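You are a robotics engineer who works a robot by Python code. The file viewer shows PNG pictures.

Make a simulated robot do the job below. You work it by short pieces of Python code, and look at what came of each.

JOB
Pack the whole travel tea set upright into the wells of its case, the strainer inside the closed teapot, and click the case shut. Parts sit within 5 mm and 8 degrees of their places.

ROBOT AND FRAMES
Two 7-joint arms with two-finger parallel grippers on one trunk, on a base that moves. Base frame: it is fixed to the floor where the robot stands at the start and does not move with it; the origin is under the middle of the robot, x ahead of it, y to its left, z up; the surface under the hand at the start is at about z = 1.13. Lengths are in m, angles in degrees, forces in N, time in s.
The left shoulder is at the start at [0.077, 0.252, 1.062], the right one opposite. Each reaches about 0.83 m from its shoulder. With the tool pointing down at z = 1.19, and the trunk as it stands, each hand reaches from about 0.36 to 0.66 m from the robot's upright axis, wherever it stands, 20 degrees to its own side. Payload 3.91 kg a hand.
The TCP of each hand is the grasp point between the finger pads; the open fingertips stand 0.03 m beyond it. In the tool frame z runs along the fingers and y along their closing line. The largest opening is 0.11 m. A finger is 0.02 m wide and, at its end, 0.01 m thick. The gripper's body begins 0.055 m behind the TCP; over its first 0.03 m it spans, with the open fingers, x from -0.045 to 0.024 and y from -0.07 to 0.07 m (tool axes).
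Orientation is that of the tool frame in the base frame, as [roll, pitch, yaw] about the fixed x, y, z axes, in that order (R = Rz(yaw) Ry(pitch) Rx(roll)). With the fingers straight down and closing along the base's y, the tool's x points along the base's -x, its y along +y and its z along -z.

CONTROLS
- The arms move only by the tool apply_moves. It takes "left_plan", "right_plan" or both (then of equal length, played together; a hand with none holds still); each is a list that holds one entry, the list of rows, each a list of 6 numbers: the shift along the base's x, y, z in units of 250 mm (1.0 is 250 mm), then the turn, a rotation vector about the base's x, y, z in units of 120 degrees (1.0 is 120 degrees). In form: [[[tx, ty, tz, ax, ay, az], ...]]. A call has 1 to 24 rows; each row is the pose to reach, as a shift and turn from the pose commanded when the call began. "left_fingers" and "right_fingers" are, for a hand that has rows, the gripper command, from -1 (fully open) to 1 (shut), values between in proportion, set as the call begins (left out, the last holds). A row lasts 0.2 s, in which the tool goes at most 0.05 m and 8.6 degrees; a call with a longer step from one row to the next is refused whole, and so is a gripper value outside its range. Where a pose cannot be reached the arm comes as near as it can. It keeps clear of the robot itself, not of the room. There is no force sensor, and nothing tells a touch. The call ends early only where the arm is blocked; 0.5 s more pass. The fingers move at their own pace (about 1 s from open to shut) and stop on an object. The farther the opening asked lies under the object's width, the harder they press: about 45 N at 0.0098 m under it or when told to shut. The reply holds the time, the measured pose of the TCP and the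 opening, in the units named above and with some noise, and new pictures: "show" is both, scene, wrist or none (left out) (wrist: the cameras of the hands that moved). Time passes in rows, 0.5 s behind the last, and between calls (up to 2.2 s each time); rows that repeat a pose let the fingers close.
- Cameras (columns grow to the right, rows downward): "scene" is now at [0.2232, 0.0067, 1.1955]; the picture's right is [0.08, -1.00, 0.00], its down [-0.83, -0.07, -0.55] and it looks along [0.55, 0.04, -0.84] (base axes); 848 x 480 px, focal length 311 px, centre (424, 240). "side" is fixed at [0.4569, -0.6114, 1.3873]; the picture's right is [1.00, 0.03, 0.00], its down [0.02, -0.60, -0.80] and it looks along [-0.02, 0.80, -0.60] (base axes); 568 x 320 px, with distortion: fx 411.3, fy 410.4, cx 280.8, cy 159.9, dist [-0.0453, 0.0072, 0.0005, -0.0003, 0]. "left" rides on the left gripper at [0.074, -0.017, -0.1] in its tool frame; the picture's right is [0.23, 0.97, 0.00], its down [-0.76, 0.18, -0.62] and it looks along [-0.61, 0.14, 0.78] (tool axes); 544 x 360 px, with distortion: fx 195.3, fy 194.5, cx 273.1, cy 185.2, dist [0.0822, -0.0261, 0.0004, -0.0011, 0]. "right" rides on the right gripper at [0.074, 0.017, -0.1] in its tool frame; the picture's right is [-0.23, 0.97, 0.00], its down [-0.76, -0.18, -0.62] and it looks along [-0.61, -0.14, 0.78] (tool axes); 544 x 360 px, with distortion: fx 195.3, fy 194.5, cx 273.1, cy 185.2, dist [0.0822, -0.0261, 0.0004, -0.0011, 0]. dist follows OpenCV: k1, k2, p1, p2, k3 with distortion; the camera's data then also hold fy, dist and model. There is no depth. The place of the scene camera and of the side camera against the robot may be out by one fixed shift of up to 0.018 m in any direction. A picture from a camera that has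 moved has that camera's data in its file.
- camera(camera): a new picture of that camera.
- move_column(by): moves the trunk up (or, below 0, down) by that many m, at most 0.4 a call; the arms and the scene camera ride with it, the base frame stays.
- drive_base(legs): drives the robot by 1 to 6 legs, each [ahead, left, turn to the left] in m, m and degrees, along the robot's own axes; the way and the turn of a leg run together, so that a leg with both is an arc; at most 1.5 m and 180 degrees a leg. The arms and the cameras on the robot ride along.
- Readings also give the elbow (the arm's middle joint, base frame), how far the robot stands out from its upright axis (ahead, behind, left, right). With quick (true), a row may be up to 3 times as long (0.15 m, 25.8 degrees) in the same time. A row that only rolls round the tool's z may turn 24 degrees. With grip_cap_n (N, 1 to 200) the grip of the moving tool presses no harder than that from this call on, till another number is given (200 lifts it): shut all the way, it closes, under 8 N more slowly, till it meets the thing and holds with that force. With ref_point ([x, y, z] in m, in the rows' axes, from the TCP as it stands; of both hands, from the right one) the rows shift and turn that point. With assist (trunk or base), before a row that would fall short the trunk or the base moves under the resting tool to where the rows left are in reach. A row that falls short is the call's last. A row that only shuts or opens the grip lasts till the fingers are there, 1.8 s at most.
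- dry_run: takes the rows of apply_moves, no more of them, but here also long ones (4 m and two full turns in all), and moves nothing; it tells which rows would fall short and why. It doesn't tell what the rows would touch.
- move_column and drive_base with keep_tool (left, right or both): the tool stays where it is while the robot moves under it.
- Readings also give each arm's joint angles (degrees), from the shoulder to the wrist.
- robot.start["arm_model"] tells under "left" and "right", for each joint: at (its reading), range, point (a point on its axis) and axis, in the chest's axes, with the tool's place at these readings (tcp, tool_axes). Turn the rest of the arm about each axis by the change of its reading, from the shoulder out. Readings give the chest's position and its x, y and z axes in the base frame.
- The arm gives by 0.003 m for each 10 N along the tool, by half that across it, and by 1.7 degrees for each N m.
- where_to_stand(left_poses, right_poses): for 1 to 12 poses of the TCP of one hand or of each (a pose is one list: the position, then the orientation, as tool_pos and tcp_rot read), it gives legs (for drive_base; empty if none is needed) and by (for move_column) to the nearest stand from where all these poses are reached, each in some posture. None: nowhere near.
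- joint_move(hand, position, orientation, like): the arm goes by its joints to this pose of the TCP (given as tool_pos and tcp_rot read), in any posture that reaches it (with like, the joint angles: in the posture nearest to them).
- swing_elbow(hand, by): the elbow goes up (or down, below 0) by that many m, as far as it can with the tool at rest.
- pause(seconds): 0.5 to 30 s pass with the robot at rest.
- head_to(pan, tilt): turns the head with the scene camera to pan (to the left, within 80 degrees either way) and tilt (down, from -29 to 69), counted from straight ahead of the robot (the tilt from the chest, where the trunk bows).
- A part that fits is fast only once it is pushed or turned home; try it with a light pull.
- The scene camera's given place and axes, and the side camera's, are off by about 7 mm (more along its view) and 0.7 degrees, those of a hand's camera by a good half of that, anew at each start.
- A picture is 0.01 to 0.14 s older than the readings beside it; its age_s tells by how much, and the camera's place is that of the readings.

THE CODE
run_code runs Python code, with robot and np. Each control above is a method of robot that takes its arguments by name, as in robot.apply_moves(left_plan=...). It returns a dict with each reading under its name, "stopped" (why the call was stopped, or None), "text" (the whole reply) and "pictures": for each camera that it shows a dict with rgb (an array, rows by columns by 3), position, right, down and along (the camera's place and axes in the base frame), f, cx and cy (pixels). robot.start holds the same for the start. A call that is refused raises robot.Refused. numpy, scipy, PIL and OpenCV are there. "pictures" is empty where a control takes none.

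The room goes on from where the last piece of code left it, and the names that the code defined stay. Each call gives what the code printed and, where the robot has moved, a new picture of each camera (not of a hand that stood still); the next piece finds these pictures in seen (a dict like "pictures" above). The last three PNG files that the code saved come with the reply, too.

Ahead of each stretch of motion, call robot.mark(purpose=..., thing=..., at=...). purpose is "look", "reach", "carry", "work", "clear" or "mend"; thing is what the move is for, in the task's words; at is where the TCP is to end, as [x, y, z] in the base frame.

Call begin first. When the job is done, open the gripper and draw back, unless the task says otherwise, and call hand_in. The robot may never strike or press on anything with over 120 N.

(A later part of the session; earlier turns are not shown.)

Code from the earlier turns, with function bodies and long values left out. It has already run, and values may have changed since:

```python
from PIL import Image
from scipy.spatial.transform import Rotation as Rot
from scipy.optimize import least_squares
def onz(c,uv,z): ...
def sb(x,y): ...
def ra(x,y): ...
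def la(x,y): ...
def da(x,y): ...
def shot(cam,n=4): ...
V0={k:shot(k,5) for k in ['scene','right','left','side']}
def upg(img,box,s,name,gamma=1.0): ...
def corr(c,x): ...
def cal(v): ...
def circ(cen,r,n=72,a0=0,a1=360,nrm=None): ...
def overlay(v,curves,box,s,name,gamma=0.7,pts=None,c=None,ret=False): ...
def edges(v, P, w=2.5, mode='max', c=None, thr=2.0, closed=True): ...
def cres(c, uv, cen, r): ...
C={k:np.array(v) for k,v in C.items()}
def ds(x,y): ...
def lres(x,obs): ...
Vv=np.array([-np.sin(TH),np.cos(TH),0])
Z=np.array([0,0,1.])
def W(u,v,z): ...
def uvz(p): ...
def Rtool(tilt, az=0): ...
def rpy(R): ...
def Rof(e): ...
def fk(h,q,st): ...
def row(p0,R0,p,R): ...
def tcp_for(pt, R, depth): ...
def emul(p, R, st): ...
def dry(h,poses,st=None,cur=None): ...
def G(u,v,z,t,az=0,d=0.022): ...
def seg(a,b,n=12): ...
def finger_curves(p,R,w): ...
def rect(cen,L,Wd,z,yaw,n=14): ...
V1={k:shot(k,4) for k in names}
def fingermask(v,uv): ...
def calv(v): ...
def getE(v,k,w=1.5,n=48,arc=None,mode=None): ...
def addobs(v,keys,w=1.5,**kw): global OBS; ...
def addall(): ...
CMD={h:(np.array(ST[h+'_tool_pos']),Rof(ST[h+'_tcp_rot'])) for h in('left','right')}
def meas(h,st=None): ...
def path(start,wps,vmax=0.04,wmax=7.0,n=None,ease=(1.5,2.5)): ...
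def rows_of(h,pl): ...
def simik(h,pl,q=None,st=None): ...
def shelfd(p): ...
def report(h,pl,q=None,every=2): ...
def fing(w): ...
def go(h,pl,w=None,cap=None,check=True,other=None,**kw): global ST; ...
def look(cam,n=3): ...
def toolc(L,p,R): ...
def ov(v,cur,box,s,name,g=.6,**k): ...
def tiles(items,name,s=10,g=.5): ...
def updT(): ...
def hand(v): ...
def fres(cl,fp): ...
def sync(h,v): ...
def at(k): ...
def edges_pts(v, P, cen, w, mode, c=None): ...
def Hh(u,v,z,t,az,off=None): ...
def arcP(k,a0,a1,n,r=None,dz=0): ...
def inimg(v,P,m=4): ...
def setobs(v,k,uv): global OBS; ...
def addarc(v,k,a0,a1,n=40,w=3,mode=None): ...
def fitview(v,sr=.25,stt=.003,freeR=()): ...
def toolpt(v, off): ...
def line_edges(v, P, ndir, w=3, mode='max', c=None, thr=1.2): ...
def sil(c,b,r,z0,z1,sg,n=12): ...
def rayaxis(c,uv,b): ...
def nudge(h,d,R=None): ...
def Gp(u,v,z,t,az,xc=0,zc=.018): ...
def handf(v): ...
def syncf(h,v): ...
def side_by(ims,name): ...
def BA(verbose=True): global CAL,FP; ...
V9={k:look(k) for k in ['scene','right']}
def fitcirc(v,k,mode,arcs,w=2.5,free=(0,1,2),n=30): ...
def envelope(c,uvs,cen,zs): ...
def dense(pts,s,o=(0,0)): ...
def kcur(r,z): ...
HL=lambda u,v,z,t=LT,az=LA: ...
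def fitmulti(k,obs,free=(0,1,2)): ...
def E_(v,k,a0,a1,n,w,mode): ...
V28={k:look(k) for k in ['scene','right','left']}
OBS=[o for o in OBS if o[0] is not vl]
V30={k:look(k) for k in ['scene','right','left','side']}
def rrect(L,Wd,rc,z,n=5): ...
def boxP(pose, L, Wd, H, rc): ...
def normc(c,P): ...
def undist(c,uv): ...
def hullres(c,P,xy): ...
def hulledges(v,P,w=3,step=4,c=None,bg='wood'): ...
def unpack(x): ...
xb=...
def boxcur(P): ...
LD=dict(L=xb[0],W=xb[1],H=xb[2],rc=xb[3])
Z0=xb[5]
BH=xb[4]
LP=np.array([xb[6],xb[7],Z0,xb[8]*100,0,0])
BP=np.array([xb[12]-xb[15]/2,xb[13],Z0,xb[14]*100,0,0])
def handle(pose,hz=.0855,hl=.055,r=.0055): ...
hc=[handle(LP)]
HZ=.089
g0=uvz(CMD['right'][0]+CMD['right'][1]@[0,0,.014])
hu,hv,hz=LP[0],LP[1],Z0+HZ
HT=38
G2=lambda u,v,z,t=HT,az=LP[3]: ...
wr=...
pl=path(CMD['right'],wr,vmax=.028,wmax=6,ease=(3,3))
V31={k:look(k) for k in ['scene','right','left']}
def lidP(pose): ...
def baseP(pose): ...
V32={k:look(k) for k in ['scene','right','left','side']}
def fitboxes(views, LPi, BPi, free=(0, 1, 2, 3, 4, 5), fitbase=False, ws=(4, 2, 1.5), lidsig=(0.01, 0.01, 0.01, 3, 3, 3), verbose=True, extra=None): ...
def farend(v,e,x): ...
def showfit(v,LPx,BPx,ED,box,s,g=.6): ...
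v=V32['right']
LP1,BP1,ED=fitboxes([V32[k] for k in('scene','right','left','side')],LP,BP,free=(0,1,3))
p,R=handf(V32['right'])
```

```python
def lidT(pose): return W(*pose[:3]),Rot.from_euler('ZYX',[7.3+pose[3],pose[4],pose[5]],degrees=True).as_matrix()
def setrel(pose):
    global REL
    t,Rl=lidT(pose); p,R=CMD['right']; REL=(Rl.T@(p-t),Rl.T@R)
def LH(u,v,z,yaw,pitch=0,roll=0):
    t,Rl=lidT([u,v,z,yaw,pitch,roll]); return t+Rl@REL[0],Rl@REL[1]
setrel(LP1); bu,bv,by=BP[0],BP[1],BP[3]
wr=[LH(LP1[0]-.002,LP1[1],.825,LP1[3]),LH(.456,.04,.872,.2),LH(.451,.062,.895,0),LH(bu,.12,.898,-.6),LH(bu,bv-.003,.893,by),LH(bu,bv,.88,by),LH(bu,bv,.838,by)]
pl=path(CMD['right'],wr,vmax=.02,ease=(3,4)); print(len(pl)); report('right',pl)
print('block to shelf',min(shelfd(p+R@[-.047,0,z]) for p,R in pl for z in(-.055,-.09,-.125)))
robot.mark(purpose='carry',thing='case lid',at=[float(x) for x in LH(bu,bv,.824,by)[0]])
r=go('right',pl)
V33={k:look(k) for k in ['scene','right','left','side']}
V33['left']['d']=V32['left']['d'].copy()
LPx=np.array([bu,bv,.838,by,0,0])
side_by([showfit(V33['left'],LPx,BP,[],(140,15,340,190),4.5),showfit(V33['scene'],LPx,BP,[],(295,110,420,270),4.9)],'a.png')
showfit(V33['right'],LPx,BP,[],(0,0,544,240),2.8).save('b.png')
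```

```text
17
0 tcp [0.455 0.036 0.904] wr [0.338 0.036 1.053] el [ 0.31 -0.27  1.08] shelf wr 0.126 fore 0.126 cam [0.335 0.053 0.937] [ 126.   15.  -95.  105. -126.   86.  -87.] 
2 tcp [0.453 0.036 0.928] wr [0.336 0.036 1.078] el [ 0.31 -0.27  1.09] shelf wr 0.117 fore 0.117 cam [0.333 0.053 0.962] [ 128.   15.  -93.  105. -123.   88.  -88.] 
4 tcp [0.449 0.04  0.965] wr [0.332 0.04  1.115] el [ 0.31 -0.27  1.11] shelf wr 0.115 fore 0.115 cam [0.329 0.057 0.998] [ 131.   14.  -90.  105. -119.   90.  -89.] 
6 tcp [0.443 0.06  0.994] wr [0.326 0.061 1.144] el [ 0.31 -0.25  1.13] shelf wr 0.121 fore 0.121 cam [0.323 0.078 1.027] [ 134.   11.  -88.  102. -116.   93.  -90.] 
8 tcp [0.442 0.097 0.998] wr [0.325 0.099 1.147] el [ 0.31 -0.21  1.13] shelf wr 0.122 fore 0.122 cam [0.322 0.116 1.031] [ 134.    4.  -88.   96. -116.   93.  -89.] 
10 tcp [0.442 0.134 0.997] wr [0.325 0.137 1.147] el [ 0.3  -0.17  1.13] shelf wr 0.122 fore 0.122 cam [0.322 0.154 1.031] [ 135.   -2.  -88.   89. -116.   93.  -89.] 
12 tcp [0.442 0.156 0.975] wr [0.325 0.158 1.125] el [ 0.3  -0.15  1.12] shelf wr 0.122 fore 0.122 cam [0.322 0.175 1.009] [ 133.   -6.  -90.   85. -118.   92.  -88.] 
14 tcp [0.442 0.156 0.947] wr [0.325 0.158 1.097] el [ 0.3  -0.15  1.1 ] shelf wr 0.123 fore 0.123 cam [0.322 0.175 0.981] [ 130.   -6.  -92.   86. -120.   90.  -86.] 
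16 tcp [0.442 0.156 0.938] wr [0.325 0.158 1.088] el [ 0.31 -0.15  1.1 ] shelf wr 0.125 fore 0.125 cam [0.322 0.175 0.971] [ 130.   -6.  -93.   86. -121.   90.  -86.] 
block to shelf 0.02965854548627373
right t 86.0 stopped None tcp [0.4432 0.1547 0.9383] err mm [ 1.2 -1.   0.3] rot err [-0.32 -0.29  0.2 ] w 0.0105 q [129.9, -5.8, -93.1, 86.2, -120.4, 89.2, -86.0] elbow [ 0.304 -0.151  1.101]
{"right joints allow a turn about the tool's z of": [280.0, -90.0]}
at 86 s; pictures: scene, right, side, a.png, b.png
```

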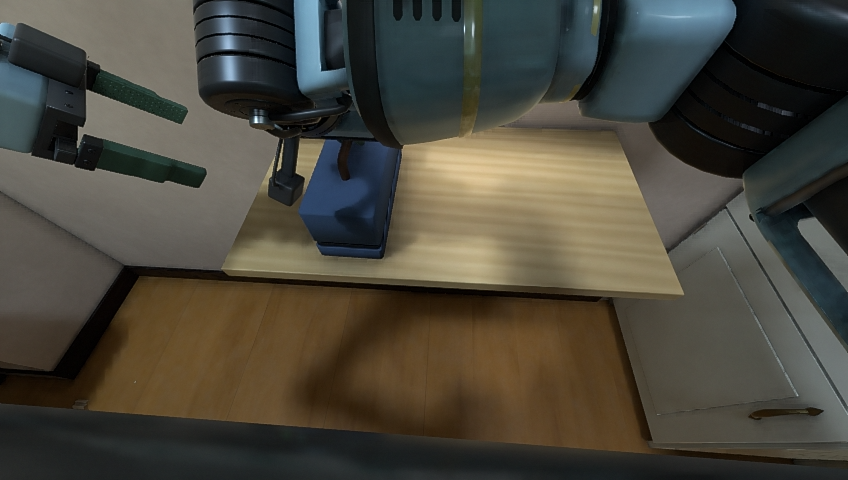

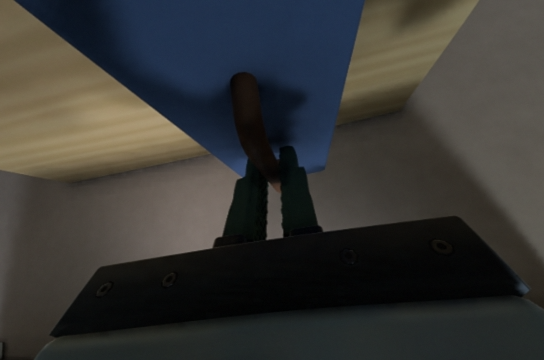

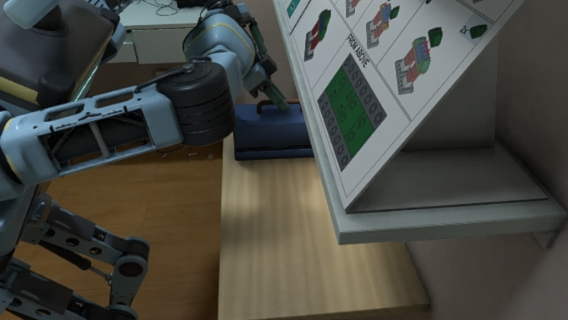

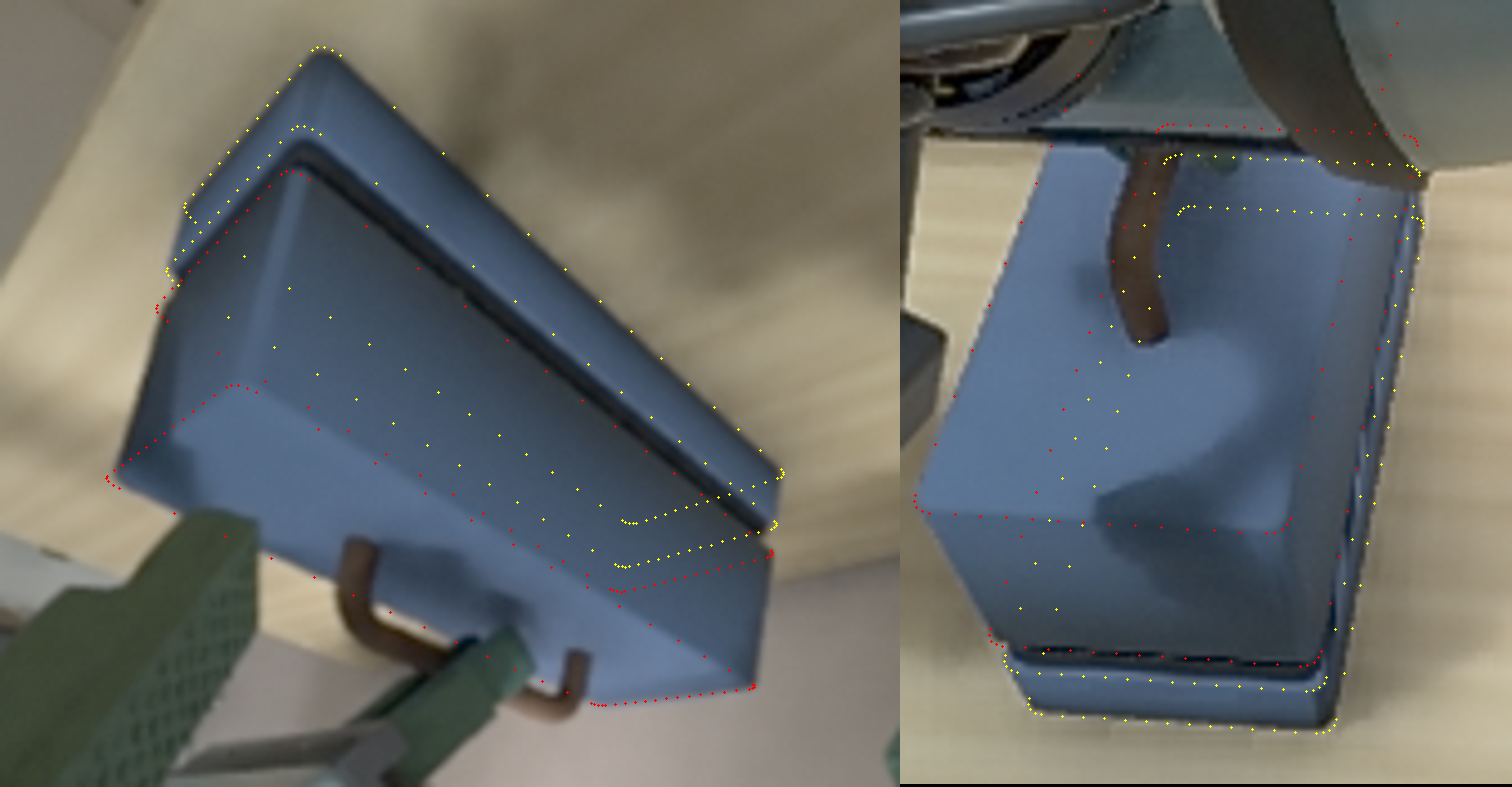

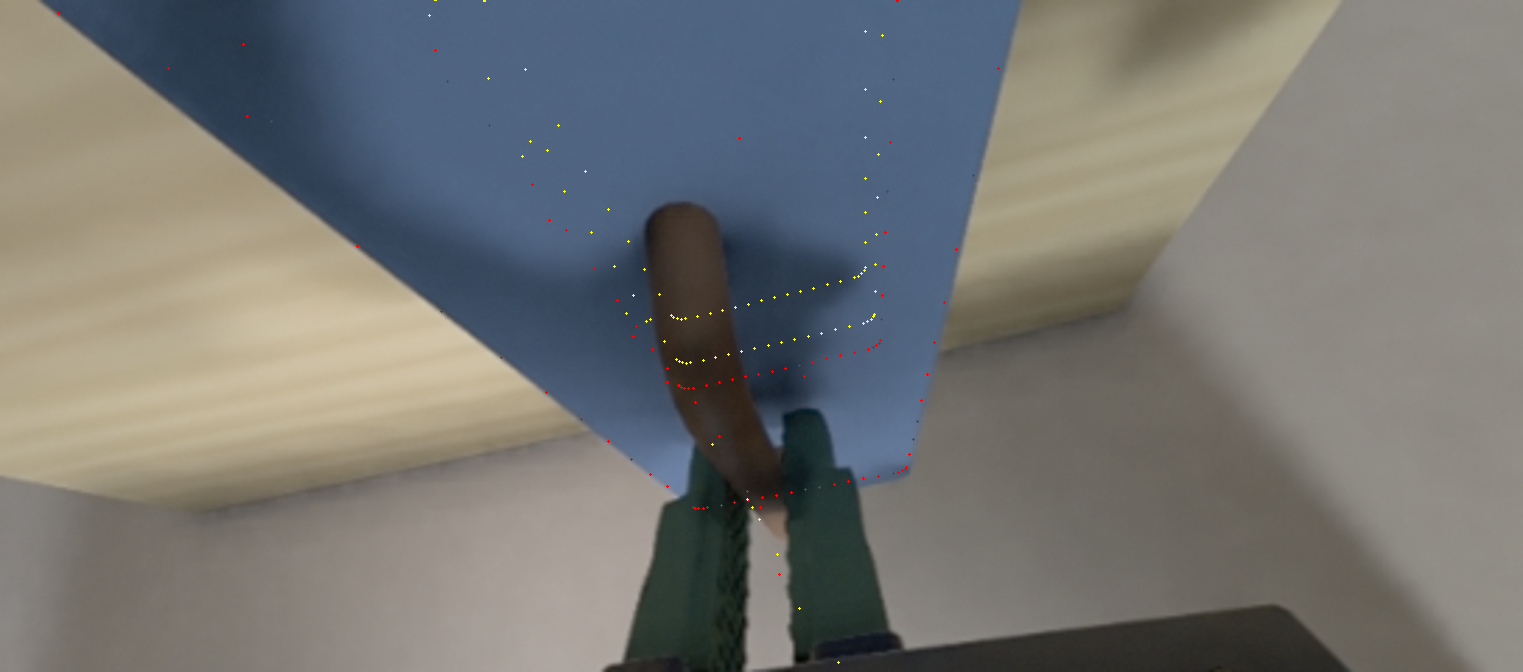

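```python
import inspect
print(bu,bv,by,BP)
LPx,BPx,ED=fitboxes([V33[k] for k in('scene','left','side','right')],np.array([bu,bv,.838,by,0,0]),BP,fitbase=True)
print(np.round(LPx,4),np.round(BPx,4))
```

```text
0.4503806924915081 0.15429117221029082 -0.9361332133901503 [ 0.4504  0.1543  0.8005 -0.9361  0.      0.    ]
lid [ 0.4521  0.1549  0.8384 -0.7344 -0.3936  0.3601] base [ 0.4508  0.1544 -0.972 ] 
sd [0.0006 0.0005 0.0003 0.118  0.1264 0.5181 0.0006 0.0004 0.1259] [('sc', 0, 24, 0.12), ('sc', 1, 42, 0.1), ('le', 0, 34, 0.09), ('le', 1, 47, 0.06), ('si', 0, 5, 0.21), ('si', 1, 21, 0.1), ('ri', 0, 58, 0.09)]
[ 0.4521  0.1549  0.8384 -0.7344 -0.3936  0.3601] [ 0.4508  0.1544  0.8005 -0.972   0.      0.    ]
at 86 s; pictures: none, as the robot has not moved
```

```python
ims=[showfit(V33['left'],LPx,BPx,ED,(140,15,340,190),5),showfit(V33['scene'],LPx,BPx,ED,(295,110,420,270),6)]
side_by(ims,'f1.png')
showfit(V33['side'],LPx,BPx,ED,(225,90,320,170),9).save('f2.png')
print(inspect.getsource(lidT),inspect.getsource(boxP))
```

```text
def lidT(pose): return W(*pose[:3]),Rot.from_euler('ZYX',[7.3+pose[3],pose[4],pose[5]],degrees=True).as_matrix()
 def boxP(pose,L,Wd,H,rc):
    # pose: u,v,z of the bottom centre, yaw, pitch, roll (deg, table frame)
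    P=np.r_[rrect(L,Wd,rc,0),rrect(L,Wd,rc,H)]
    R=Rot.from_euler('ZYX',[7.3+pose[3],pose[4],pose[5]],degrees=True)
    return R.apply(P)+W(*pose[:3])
at 86 s; pictures: f1.png, f2.png
```

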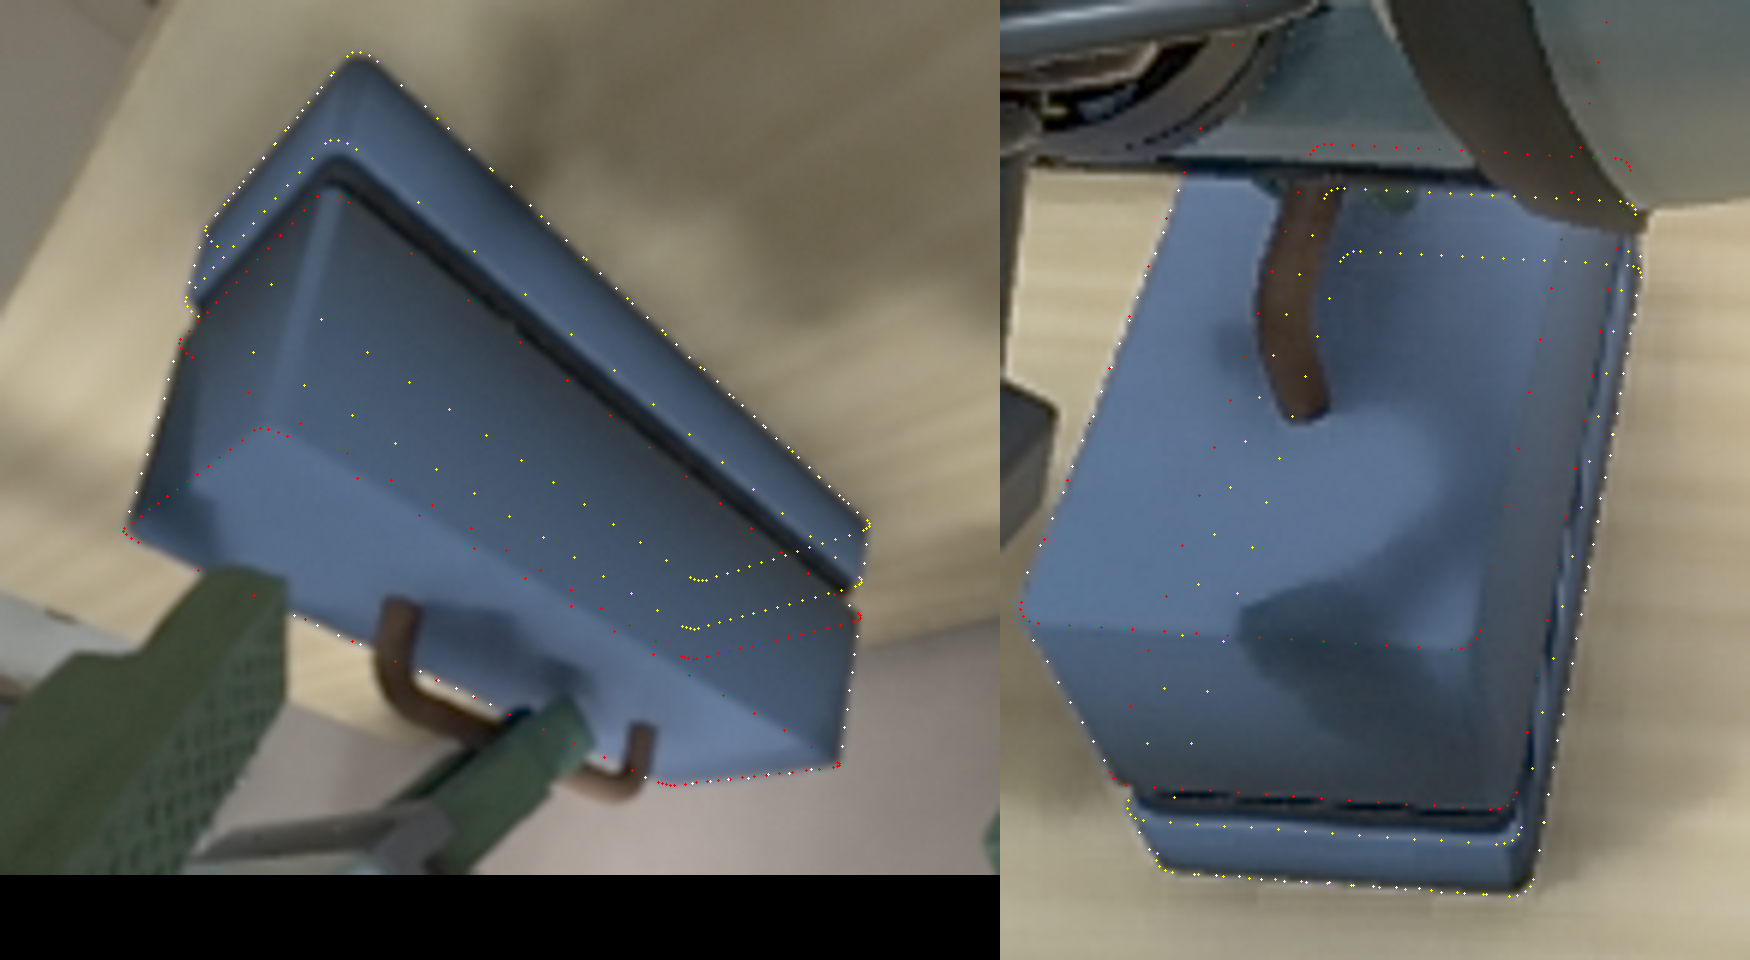

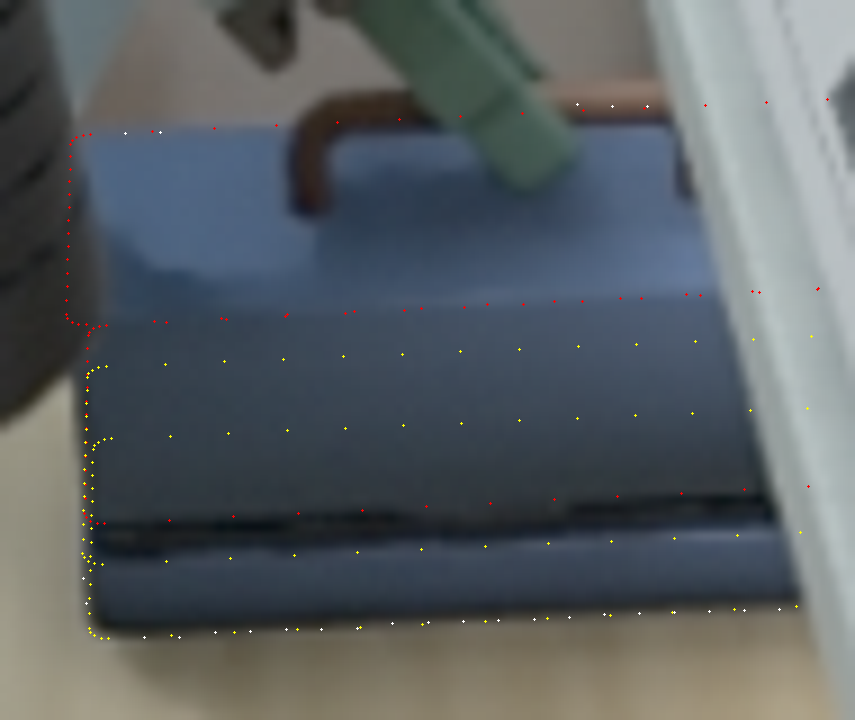

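```python
LPu=LPx.copy(); LPu[5]*=.5
setrel(LPu); BP=BPx.copy(); bu,bv,by=BP[0],BP[1],BP[3]
tg=LH(bu,bv,.8318,by)
robot.mark(purpose='carry',thing='case lid',at=[float(x) for x in LH(bu,bv,.8245,by)[0]])
go('right',path(CMD['right'],[tg],n=3))
V34={k:look(k) for k in('scene','right','left','side')}
for k in('scene','left','side'): V34[k]['d']=V33[k]['d'].copy()
V34['right']['d']=V33['right']['d'].copy()
LPx,BPx,ED=fitboxes([V34[k] for k in('scene','left','side','right')],np.array([bu,bv,.8318,by,0,0]),BP,fitbase=True)
ims=[showfit(V34['left'],LPx,BPx,ED,(140,15,340,190),5),showfit(V34['scene'],LPx,BPx,ED,(295,110,420,270),6)]
side_by(ims,'f1.png')
```

```text
right t 87.0 stopped None tcp [0.442  0.1551 0.9318] err mm [ 0.6 -0.6  0.3] rot err [-0.06 -0.09  0.01] w 0.0105 q [129.3, -5.9, -93.5, 86.1, -120.5, 89.1, -85.5] elbow [ 0.307 -0.152  1.098]
{"right joints allow a turn about the tool's z of": [280.0, -90.0]}
lid [ 0.4502  0.1547  0.8316 -1.135   0.1038  0.7881] base [ 0.4509  0.1544 -0.974 ] 
sd [0.0006 0.0005 0.0003 0.1192 0.1256 0.5408 0.0006 0.0004 0.1292] [('sc', 0, 23, 0.18), ('sc', 1, 41, 0.1), ('le', 0, 33, 0.09), ('le', 1, 46, 0.01), ('si', 0, 7, 0.31), ('si', 1, 21, 0.1), ('ri', 0, 58, 0.08)]
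at 87 s; pictures: scene, right, side, f1.png
```

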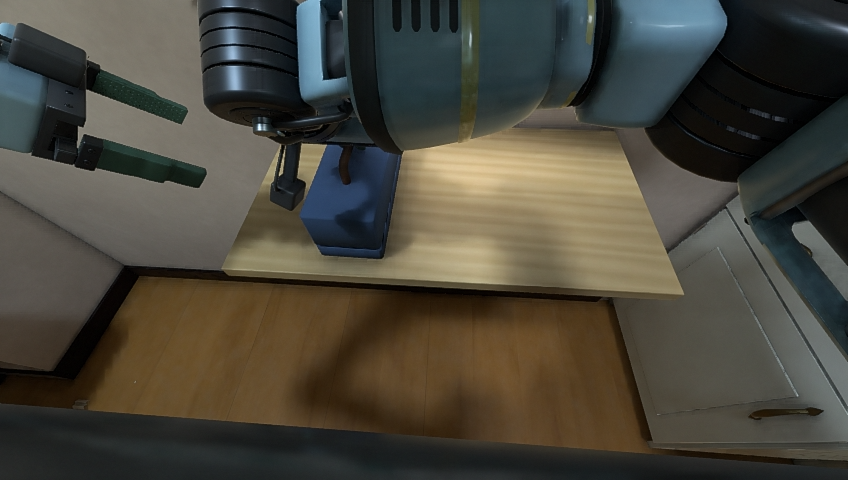

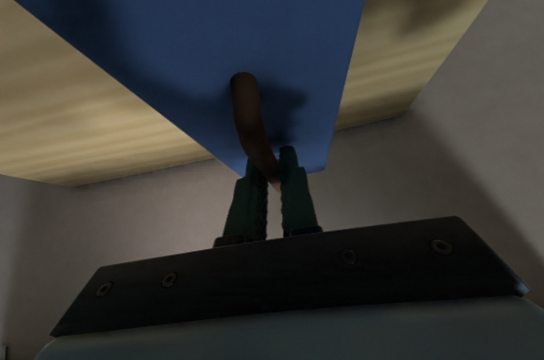

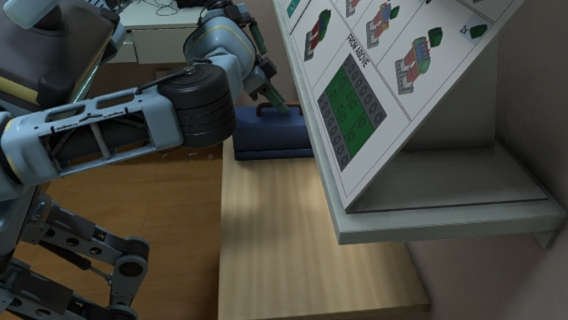

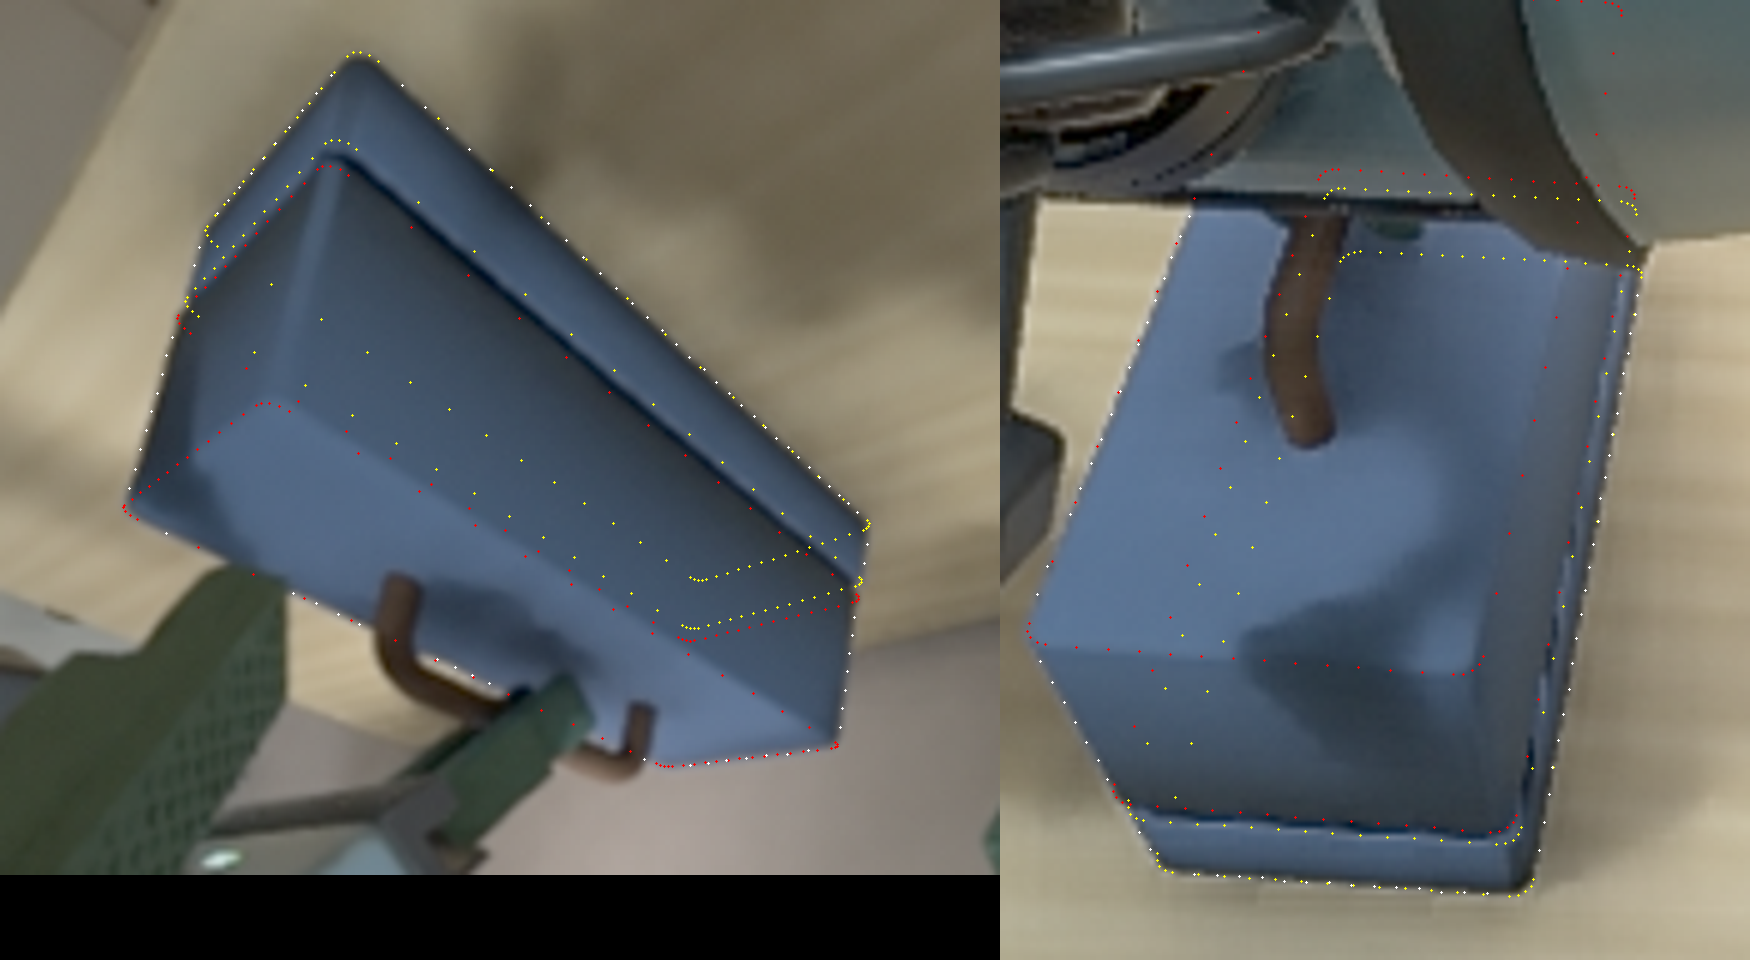

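```python
LPu=np.array([.4504,.1546,.8316,-1.07,.07,.2]); setrel(LPu)
BP=BPx.copy(); bu,bv,by=BP[0],BP[1],BP[3]
go('right',path(CMD['right'],[LH(bu,bv,.8305,by),LH(bu,bv,.8245,by)],n=4))
V35={k:look(k) for k in('scene','right','left','side')}
for k in V35: V35[k]['d']=V34[k]['d'].copy()
LPx,BPx,ED=fitboxes([V35[k] for k in('scene','left','side','right')],np.array([bu,bv,.826,by,0,0]),BP,fitbase=True)
ims=[showfit(V35['left'],LPx,BPx,ED,(140,15,340,190),5),showfit(V35['scene'],LPx,BPx,ED,(295,110,420,270),6)]
side_by(ims,'f1.png')
```

```text
right t 87.9 stopped None tcp [0.4435 0.1548 0.9278] err mm [ 1.7 -1.   3.4] rot err [-0.02 -0.32  0.09] w 0.0105 q [128.9, -6.1, -94.0, 86.0, -120.9, 88.8, -85.3] elbow [ 0.304 -0.147  1.095]
{"right joints allow a turn about the tool's z of": [280.0, -90.0]}
lid [ 0.4507  0.1545  0.8265 -1.1487 -0.0409  0.3009] base [ 0.4507  0.1544 -1.0973] 
sd [0.0006 0.0005 0.0004 0.1121 0.1234 0.5714 0.0006 0.0004 0.1308] [('sc', 0, 21, 0.1), ('sc', 1, 40, 0.1), ('le', 0, 30, 0.09), ('le', 1, 46, 0.01), ('si', 0, 8, 0.37), ('si', 1, 21, 0.1), ('ri', 0, 61, 0.08)]
at 88 s; pictures: scene, right, side, f1.png
```

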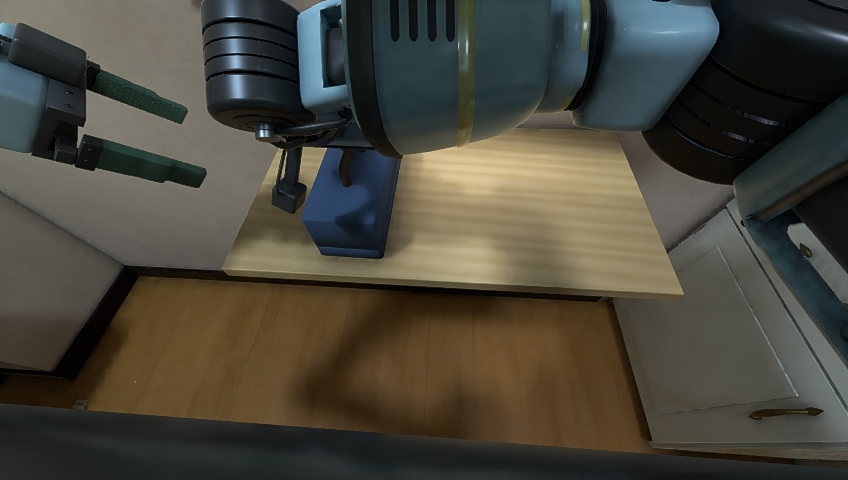

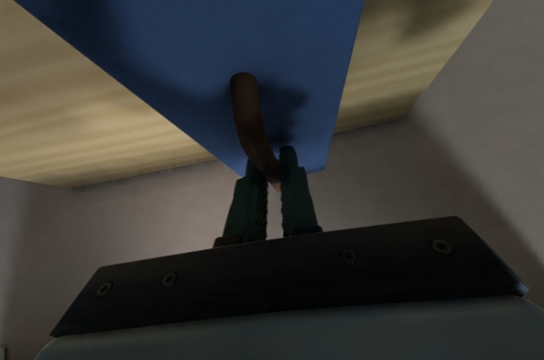

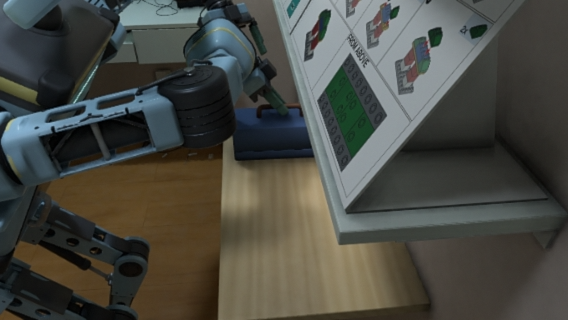

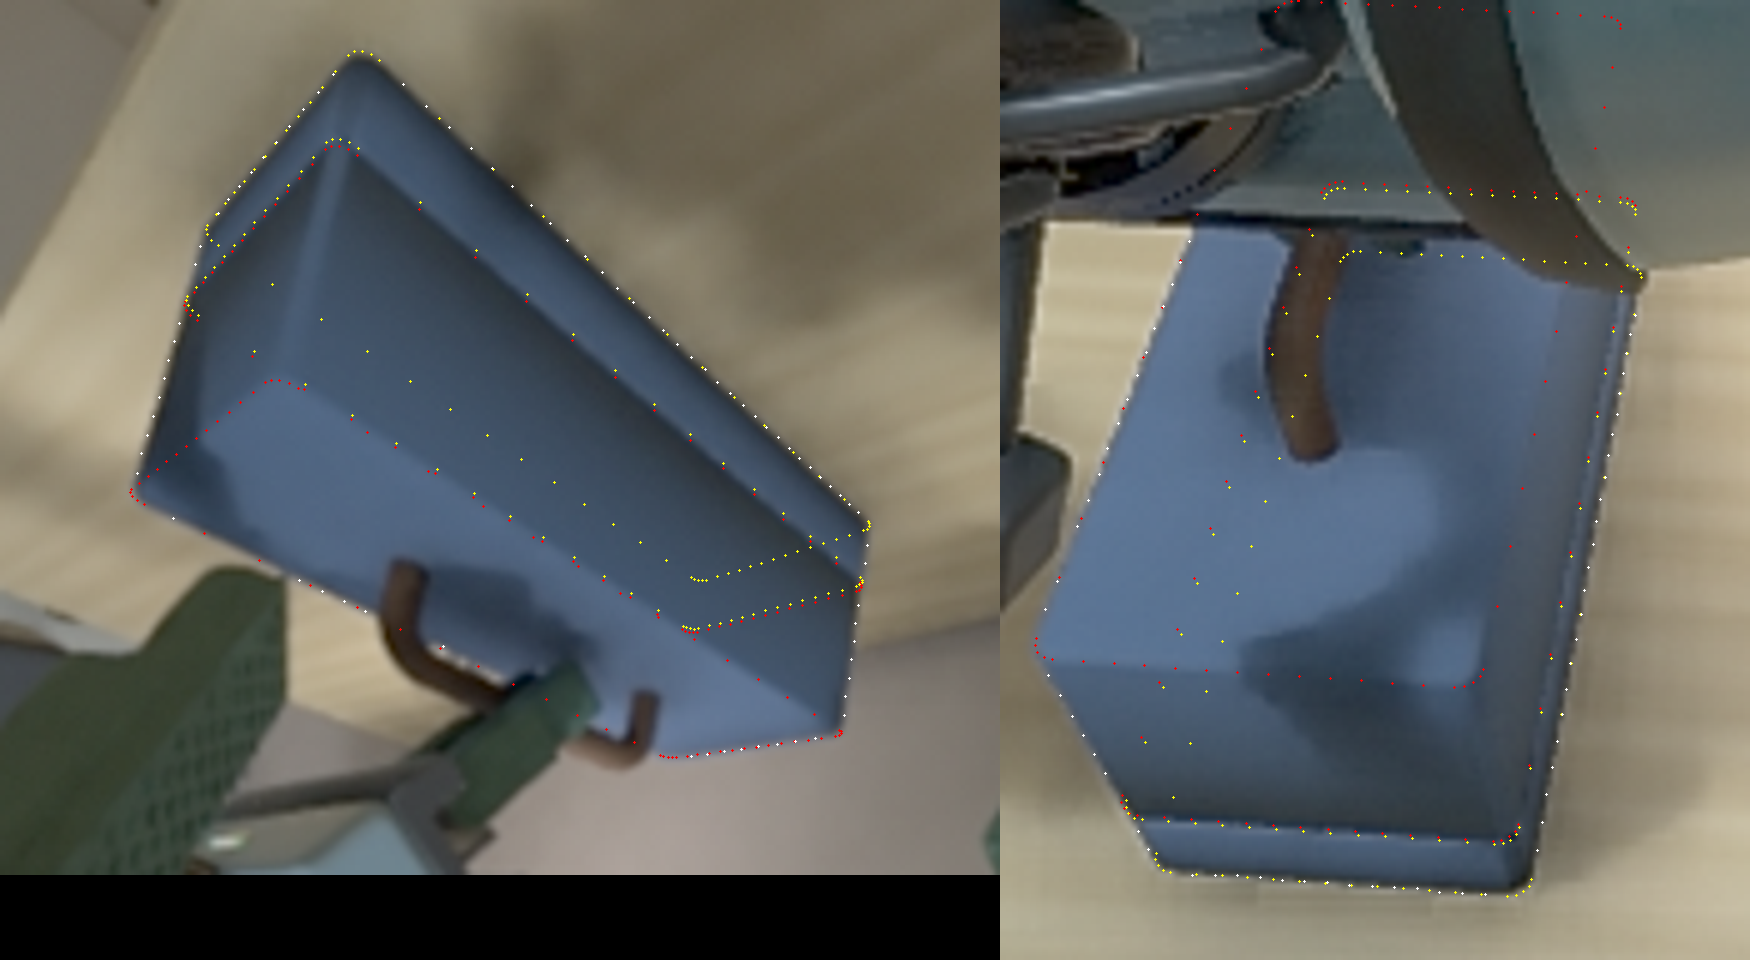

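```python
def U(v,box,s,g=.6):
    a=np.clip(v['flt'],0,255)/255.
    im=Image.fromarray((255*a**g).astype(np.uint8)).crop(box)
    return im.resize((im.width*s,im.height*s),Image.BICUBIC)
side_by([U(V34['left'],(160,15,330,150),5),U(V35['left'],(160,15,330,150),5)],'f1.png')
side_by([U(V34['side'],(225,110,320,170),9),U(V35['side'],(225,110,320,170),9)],'f2.png')
side_by([U(V34['scene'],(305,205,400,268),9),U(V35['scene'],(305,205,400,268),9)],'f3.png')
```

```text
at 88 s; pictures: f1.png, f2.png, f3.png
```

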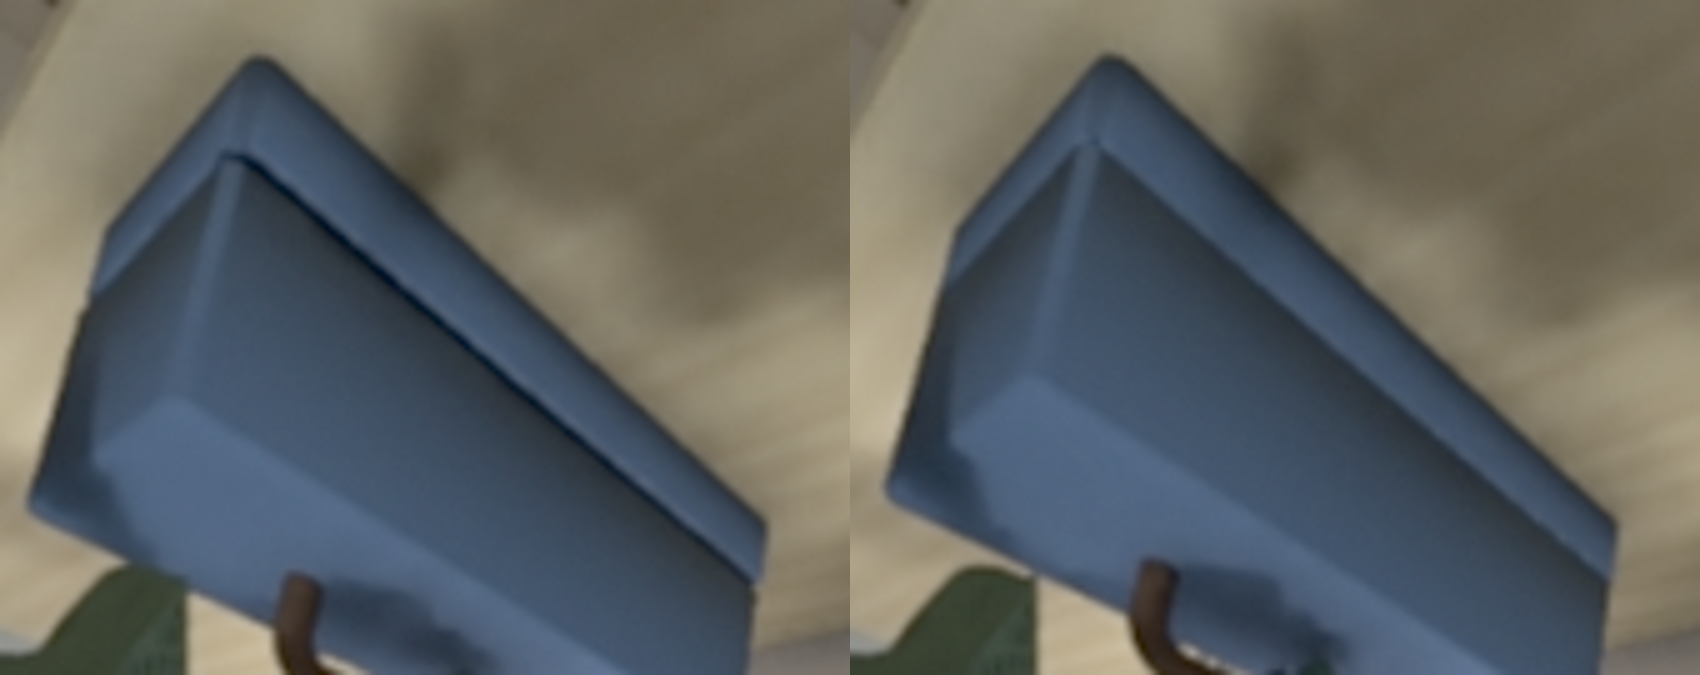

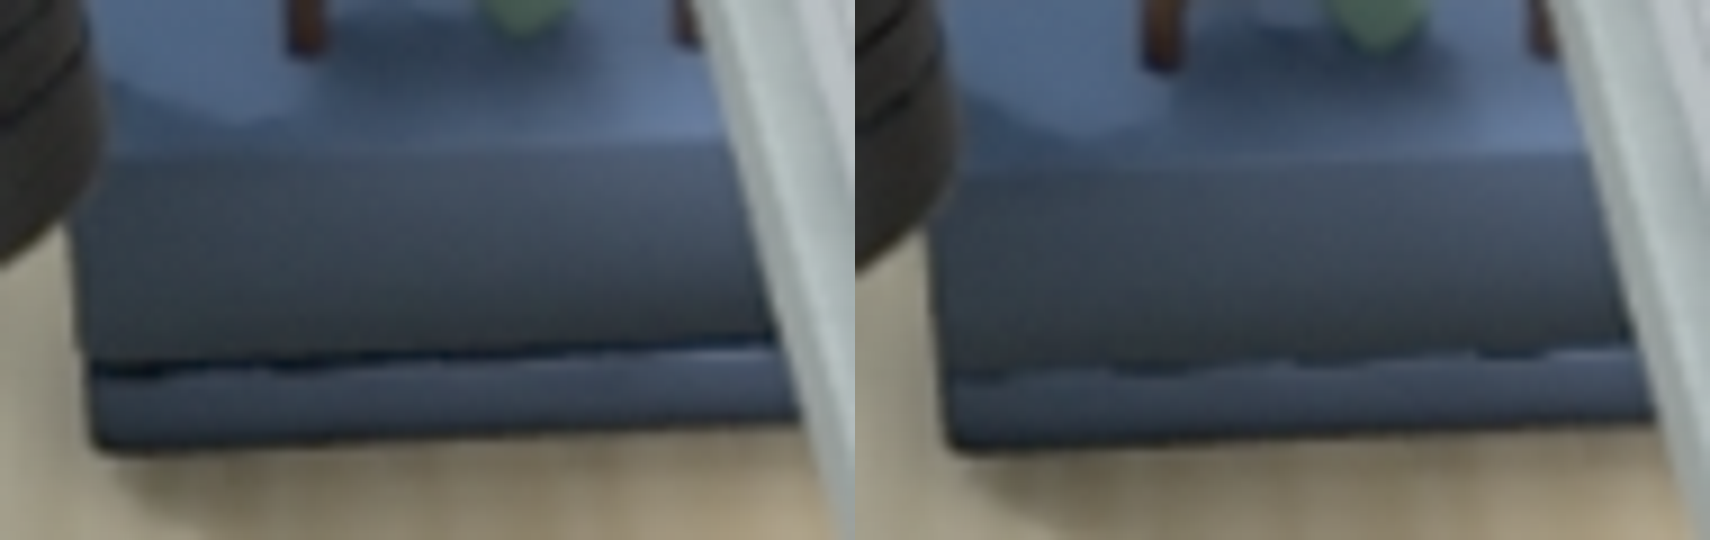

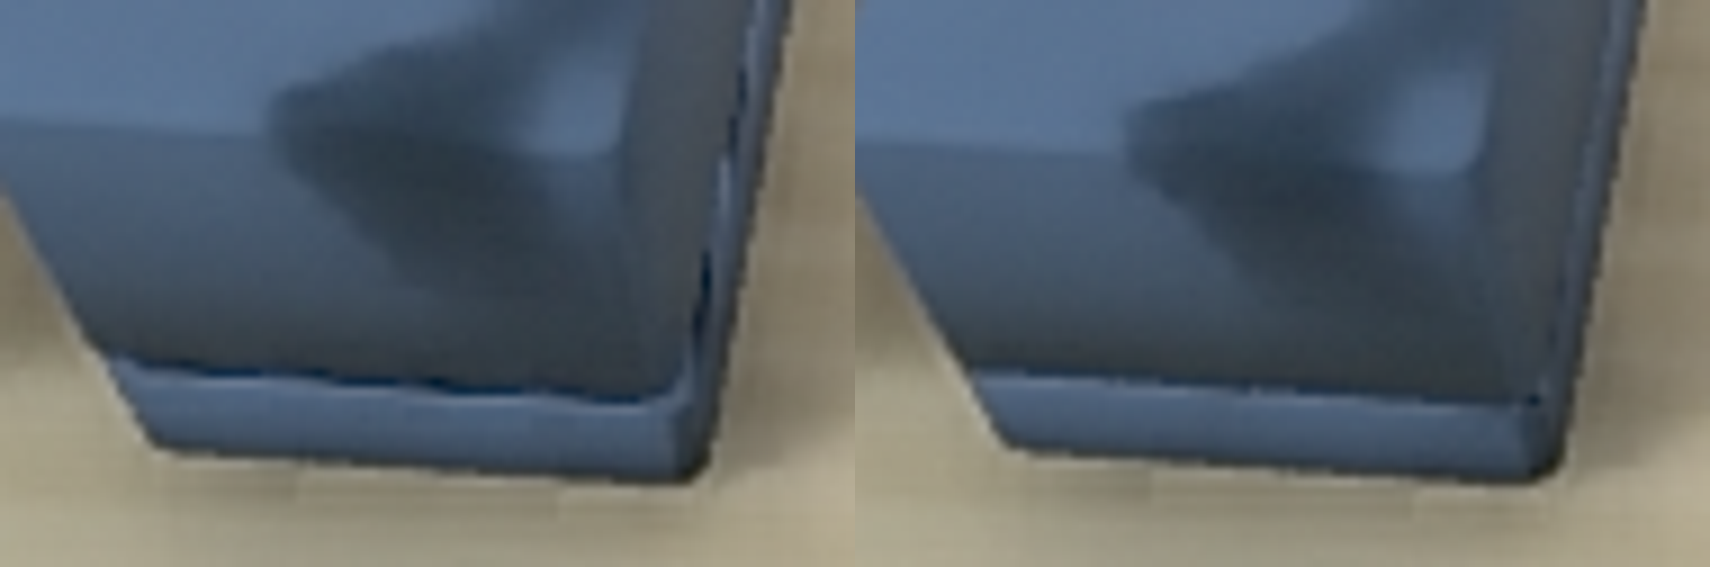

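```python
P_seat=CMD['right']
tg=nudge('right',(.0016,0,-.0055))
robot.mark(purpose='work',thing='case lid',at=[float(x) for x in meas('right')[0]])
go('right',path(CMD['right'],[tg],n=3))
V36={k:look(k) for k in('scene','right','left','side')}
for k in V36: V36[k]['d']=V35[k]['d'].copy()
BP=BPx.copy()
LPx2,BPx2,ED=fitboxes([V36[k] for k in('scene','left','side','right')],LPx,BP,fitbase=True)
side_by([U(V35['left'],(160,15,330,170),5),U(V36['left'],(160,15,330,170),5)],'f1.png')
side_by([U(V35['scene'],(295,195,400,268),8),U(V36['scene'],(295,195,400,268),8)],'f3.png')
```

```text
Traceback (most recent call last):
  File "code83", line 2, in <module>
    tg=nudge('right',(.0016,0,-.0055))
  File "code28", line 2, in nudge
    def nudge(h,d,R=None): return (CMD[h][0]+W(*d),CMD[h][1] if R is None else R)
                                             ~^^^^
  File "code9", line 3, in W
    def W(u,v,z): return u*U+v*Vv+z*Z
                         ~^~
TypeError: unsupported operand type(s) for *: 'float' and 'function'
at 88 s; pictures: none, as the robot has not moved
```

```python
zoomv=U
U=np.cross(Vv,Z); print(U,Vv,Z,np.degrees(np.arctan2(U[1],U[0])), uvz(CMD['right'][0]))
assert abs(np.degrees(np.arctan2(U[1],U[0]))-7.3)<.01
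P_seat=CMD['right']
tg=nudge('right',(.0016,0,-.0055))
robot.mark(purpose='work',thing='case lid',at=[float(x) for x in meas('right')[0]])
go('right',path(CMD['right'],[tg],n=3))
V36={k:look(k) for k in('scene','right','left','side')}
for k in V36: V36[k]['d']=V35[k]['d'].copy()
BP=BPx.copy()
LPx2,BPx2,ED=fitboxes([V36[k] for k in('scene','left','side','right')],LPx,BP,fitbase=True)
side_by([zoomv(V35['left'],(160,15,330,170),5),zoomv(V36['left'],(160,15,330,170),5)],'f1.png')
side_by([zoomv(V35['scene'],(295,195,400,268),8),zoomv(V36['scene'],(295,195,400,268),8)],'f3.png')
```

```text
[ 0.9919  0.1271 -0.    ] [-0.1271  0.9919  0.    ] [0. 0. 1.] 7.300000000000001 [0.4417 0.1558 0.9244]
right t 88.7 stopped None tcp [0.4416 0.1533 0.9267] err mm [-1.8 -2.5  7.8] rot err [ 0.45 -0.33  0.16] w 0.0105 q [128.8, -5.9, -93.9, 86.1, -121.1, 88.6, -85.2] elbow [ 0.308 -0.151  1.097]
{"right joints allow a turn about the tool's z of": [280.0, -90.0]}
lid [ 0.451   0.1549  0.826  -1.125  -0.0231  0.7176] base [ 0.451   0.1546 -1.0681] 
sd [0.0007 0.0005 0.0003 0.1215 0.1259 0.4835 0.0006 0.0004 0.131 ] [('sc', 0, 20, 0.1), ('sc', 1, 40, 0.09), ('le', 0, 32, 0.1), ('le', 1, 44, 0.01), ('si', 0, 7, 0.18), ('si', 1, 20, 0.1), ('ri', 0, 60, 0.08)]
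at 89 s; pictures: scene, side, f1.png, f3.png
```

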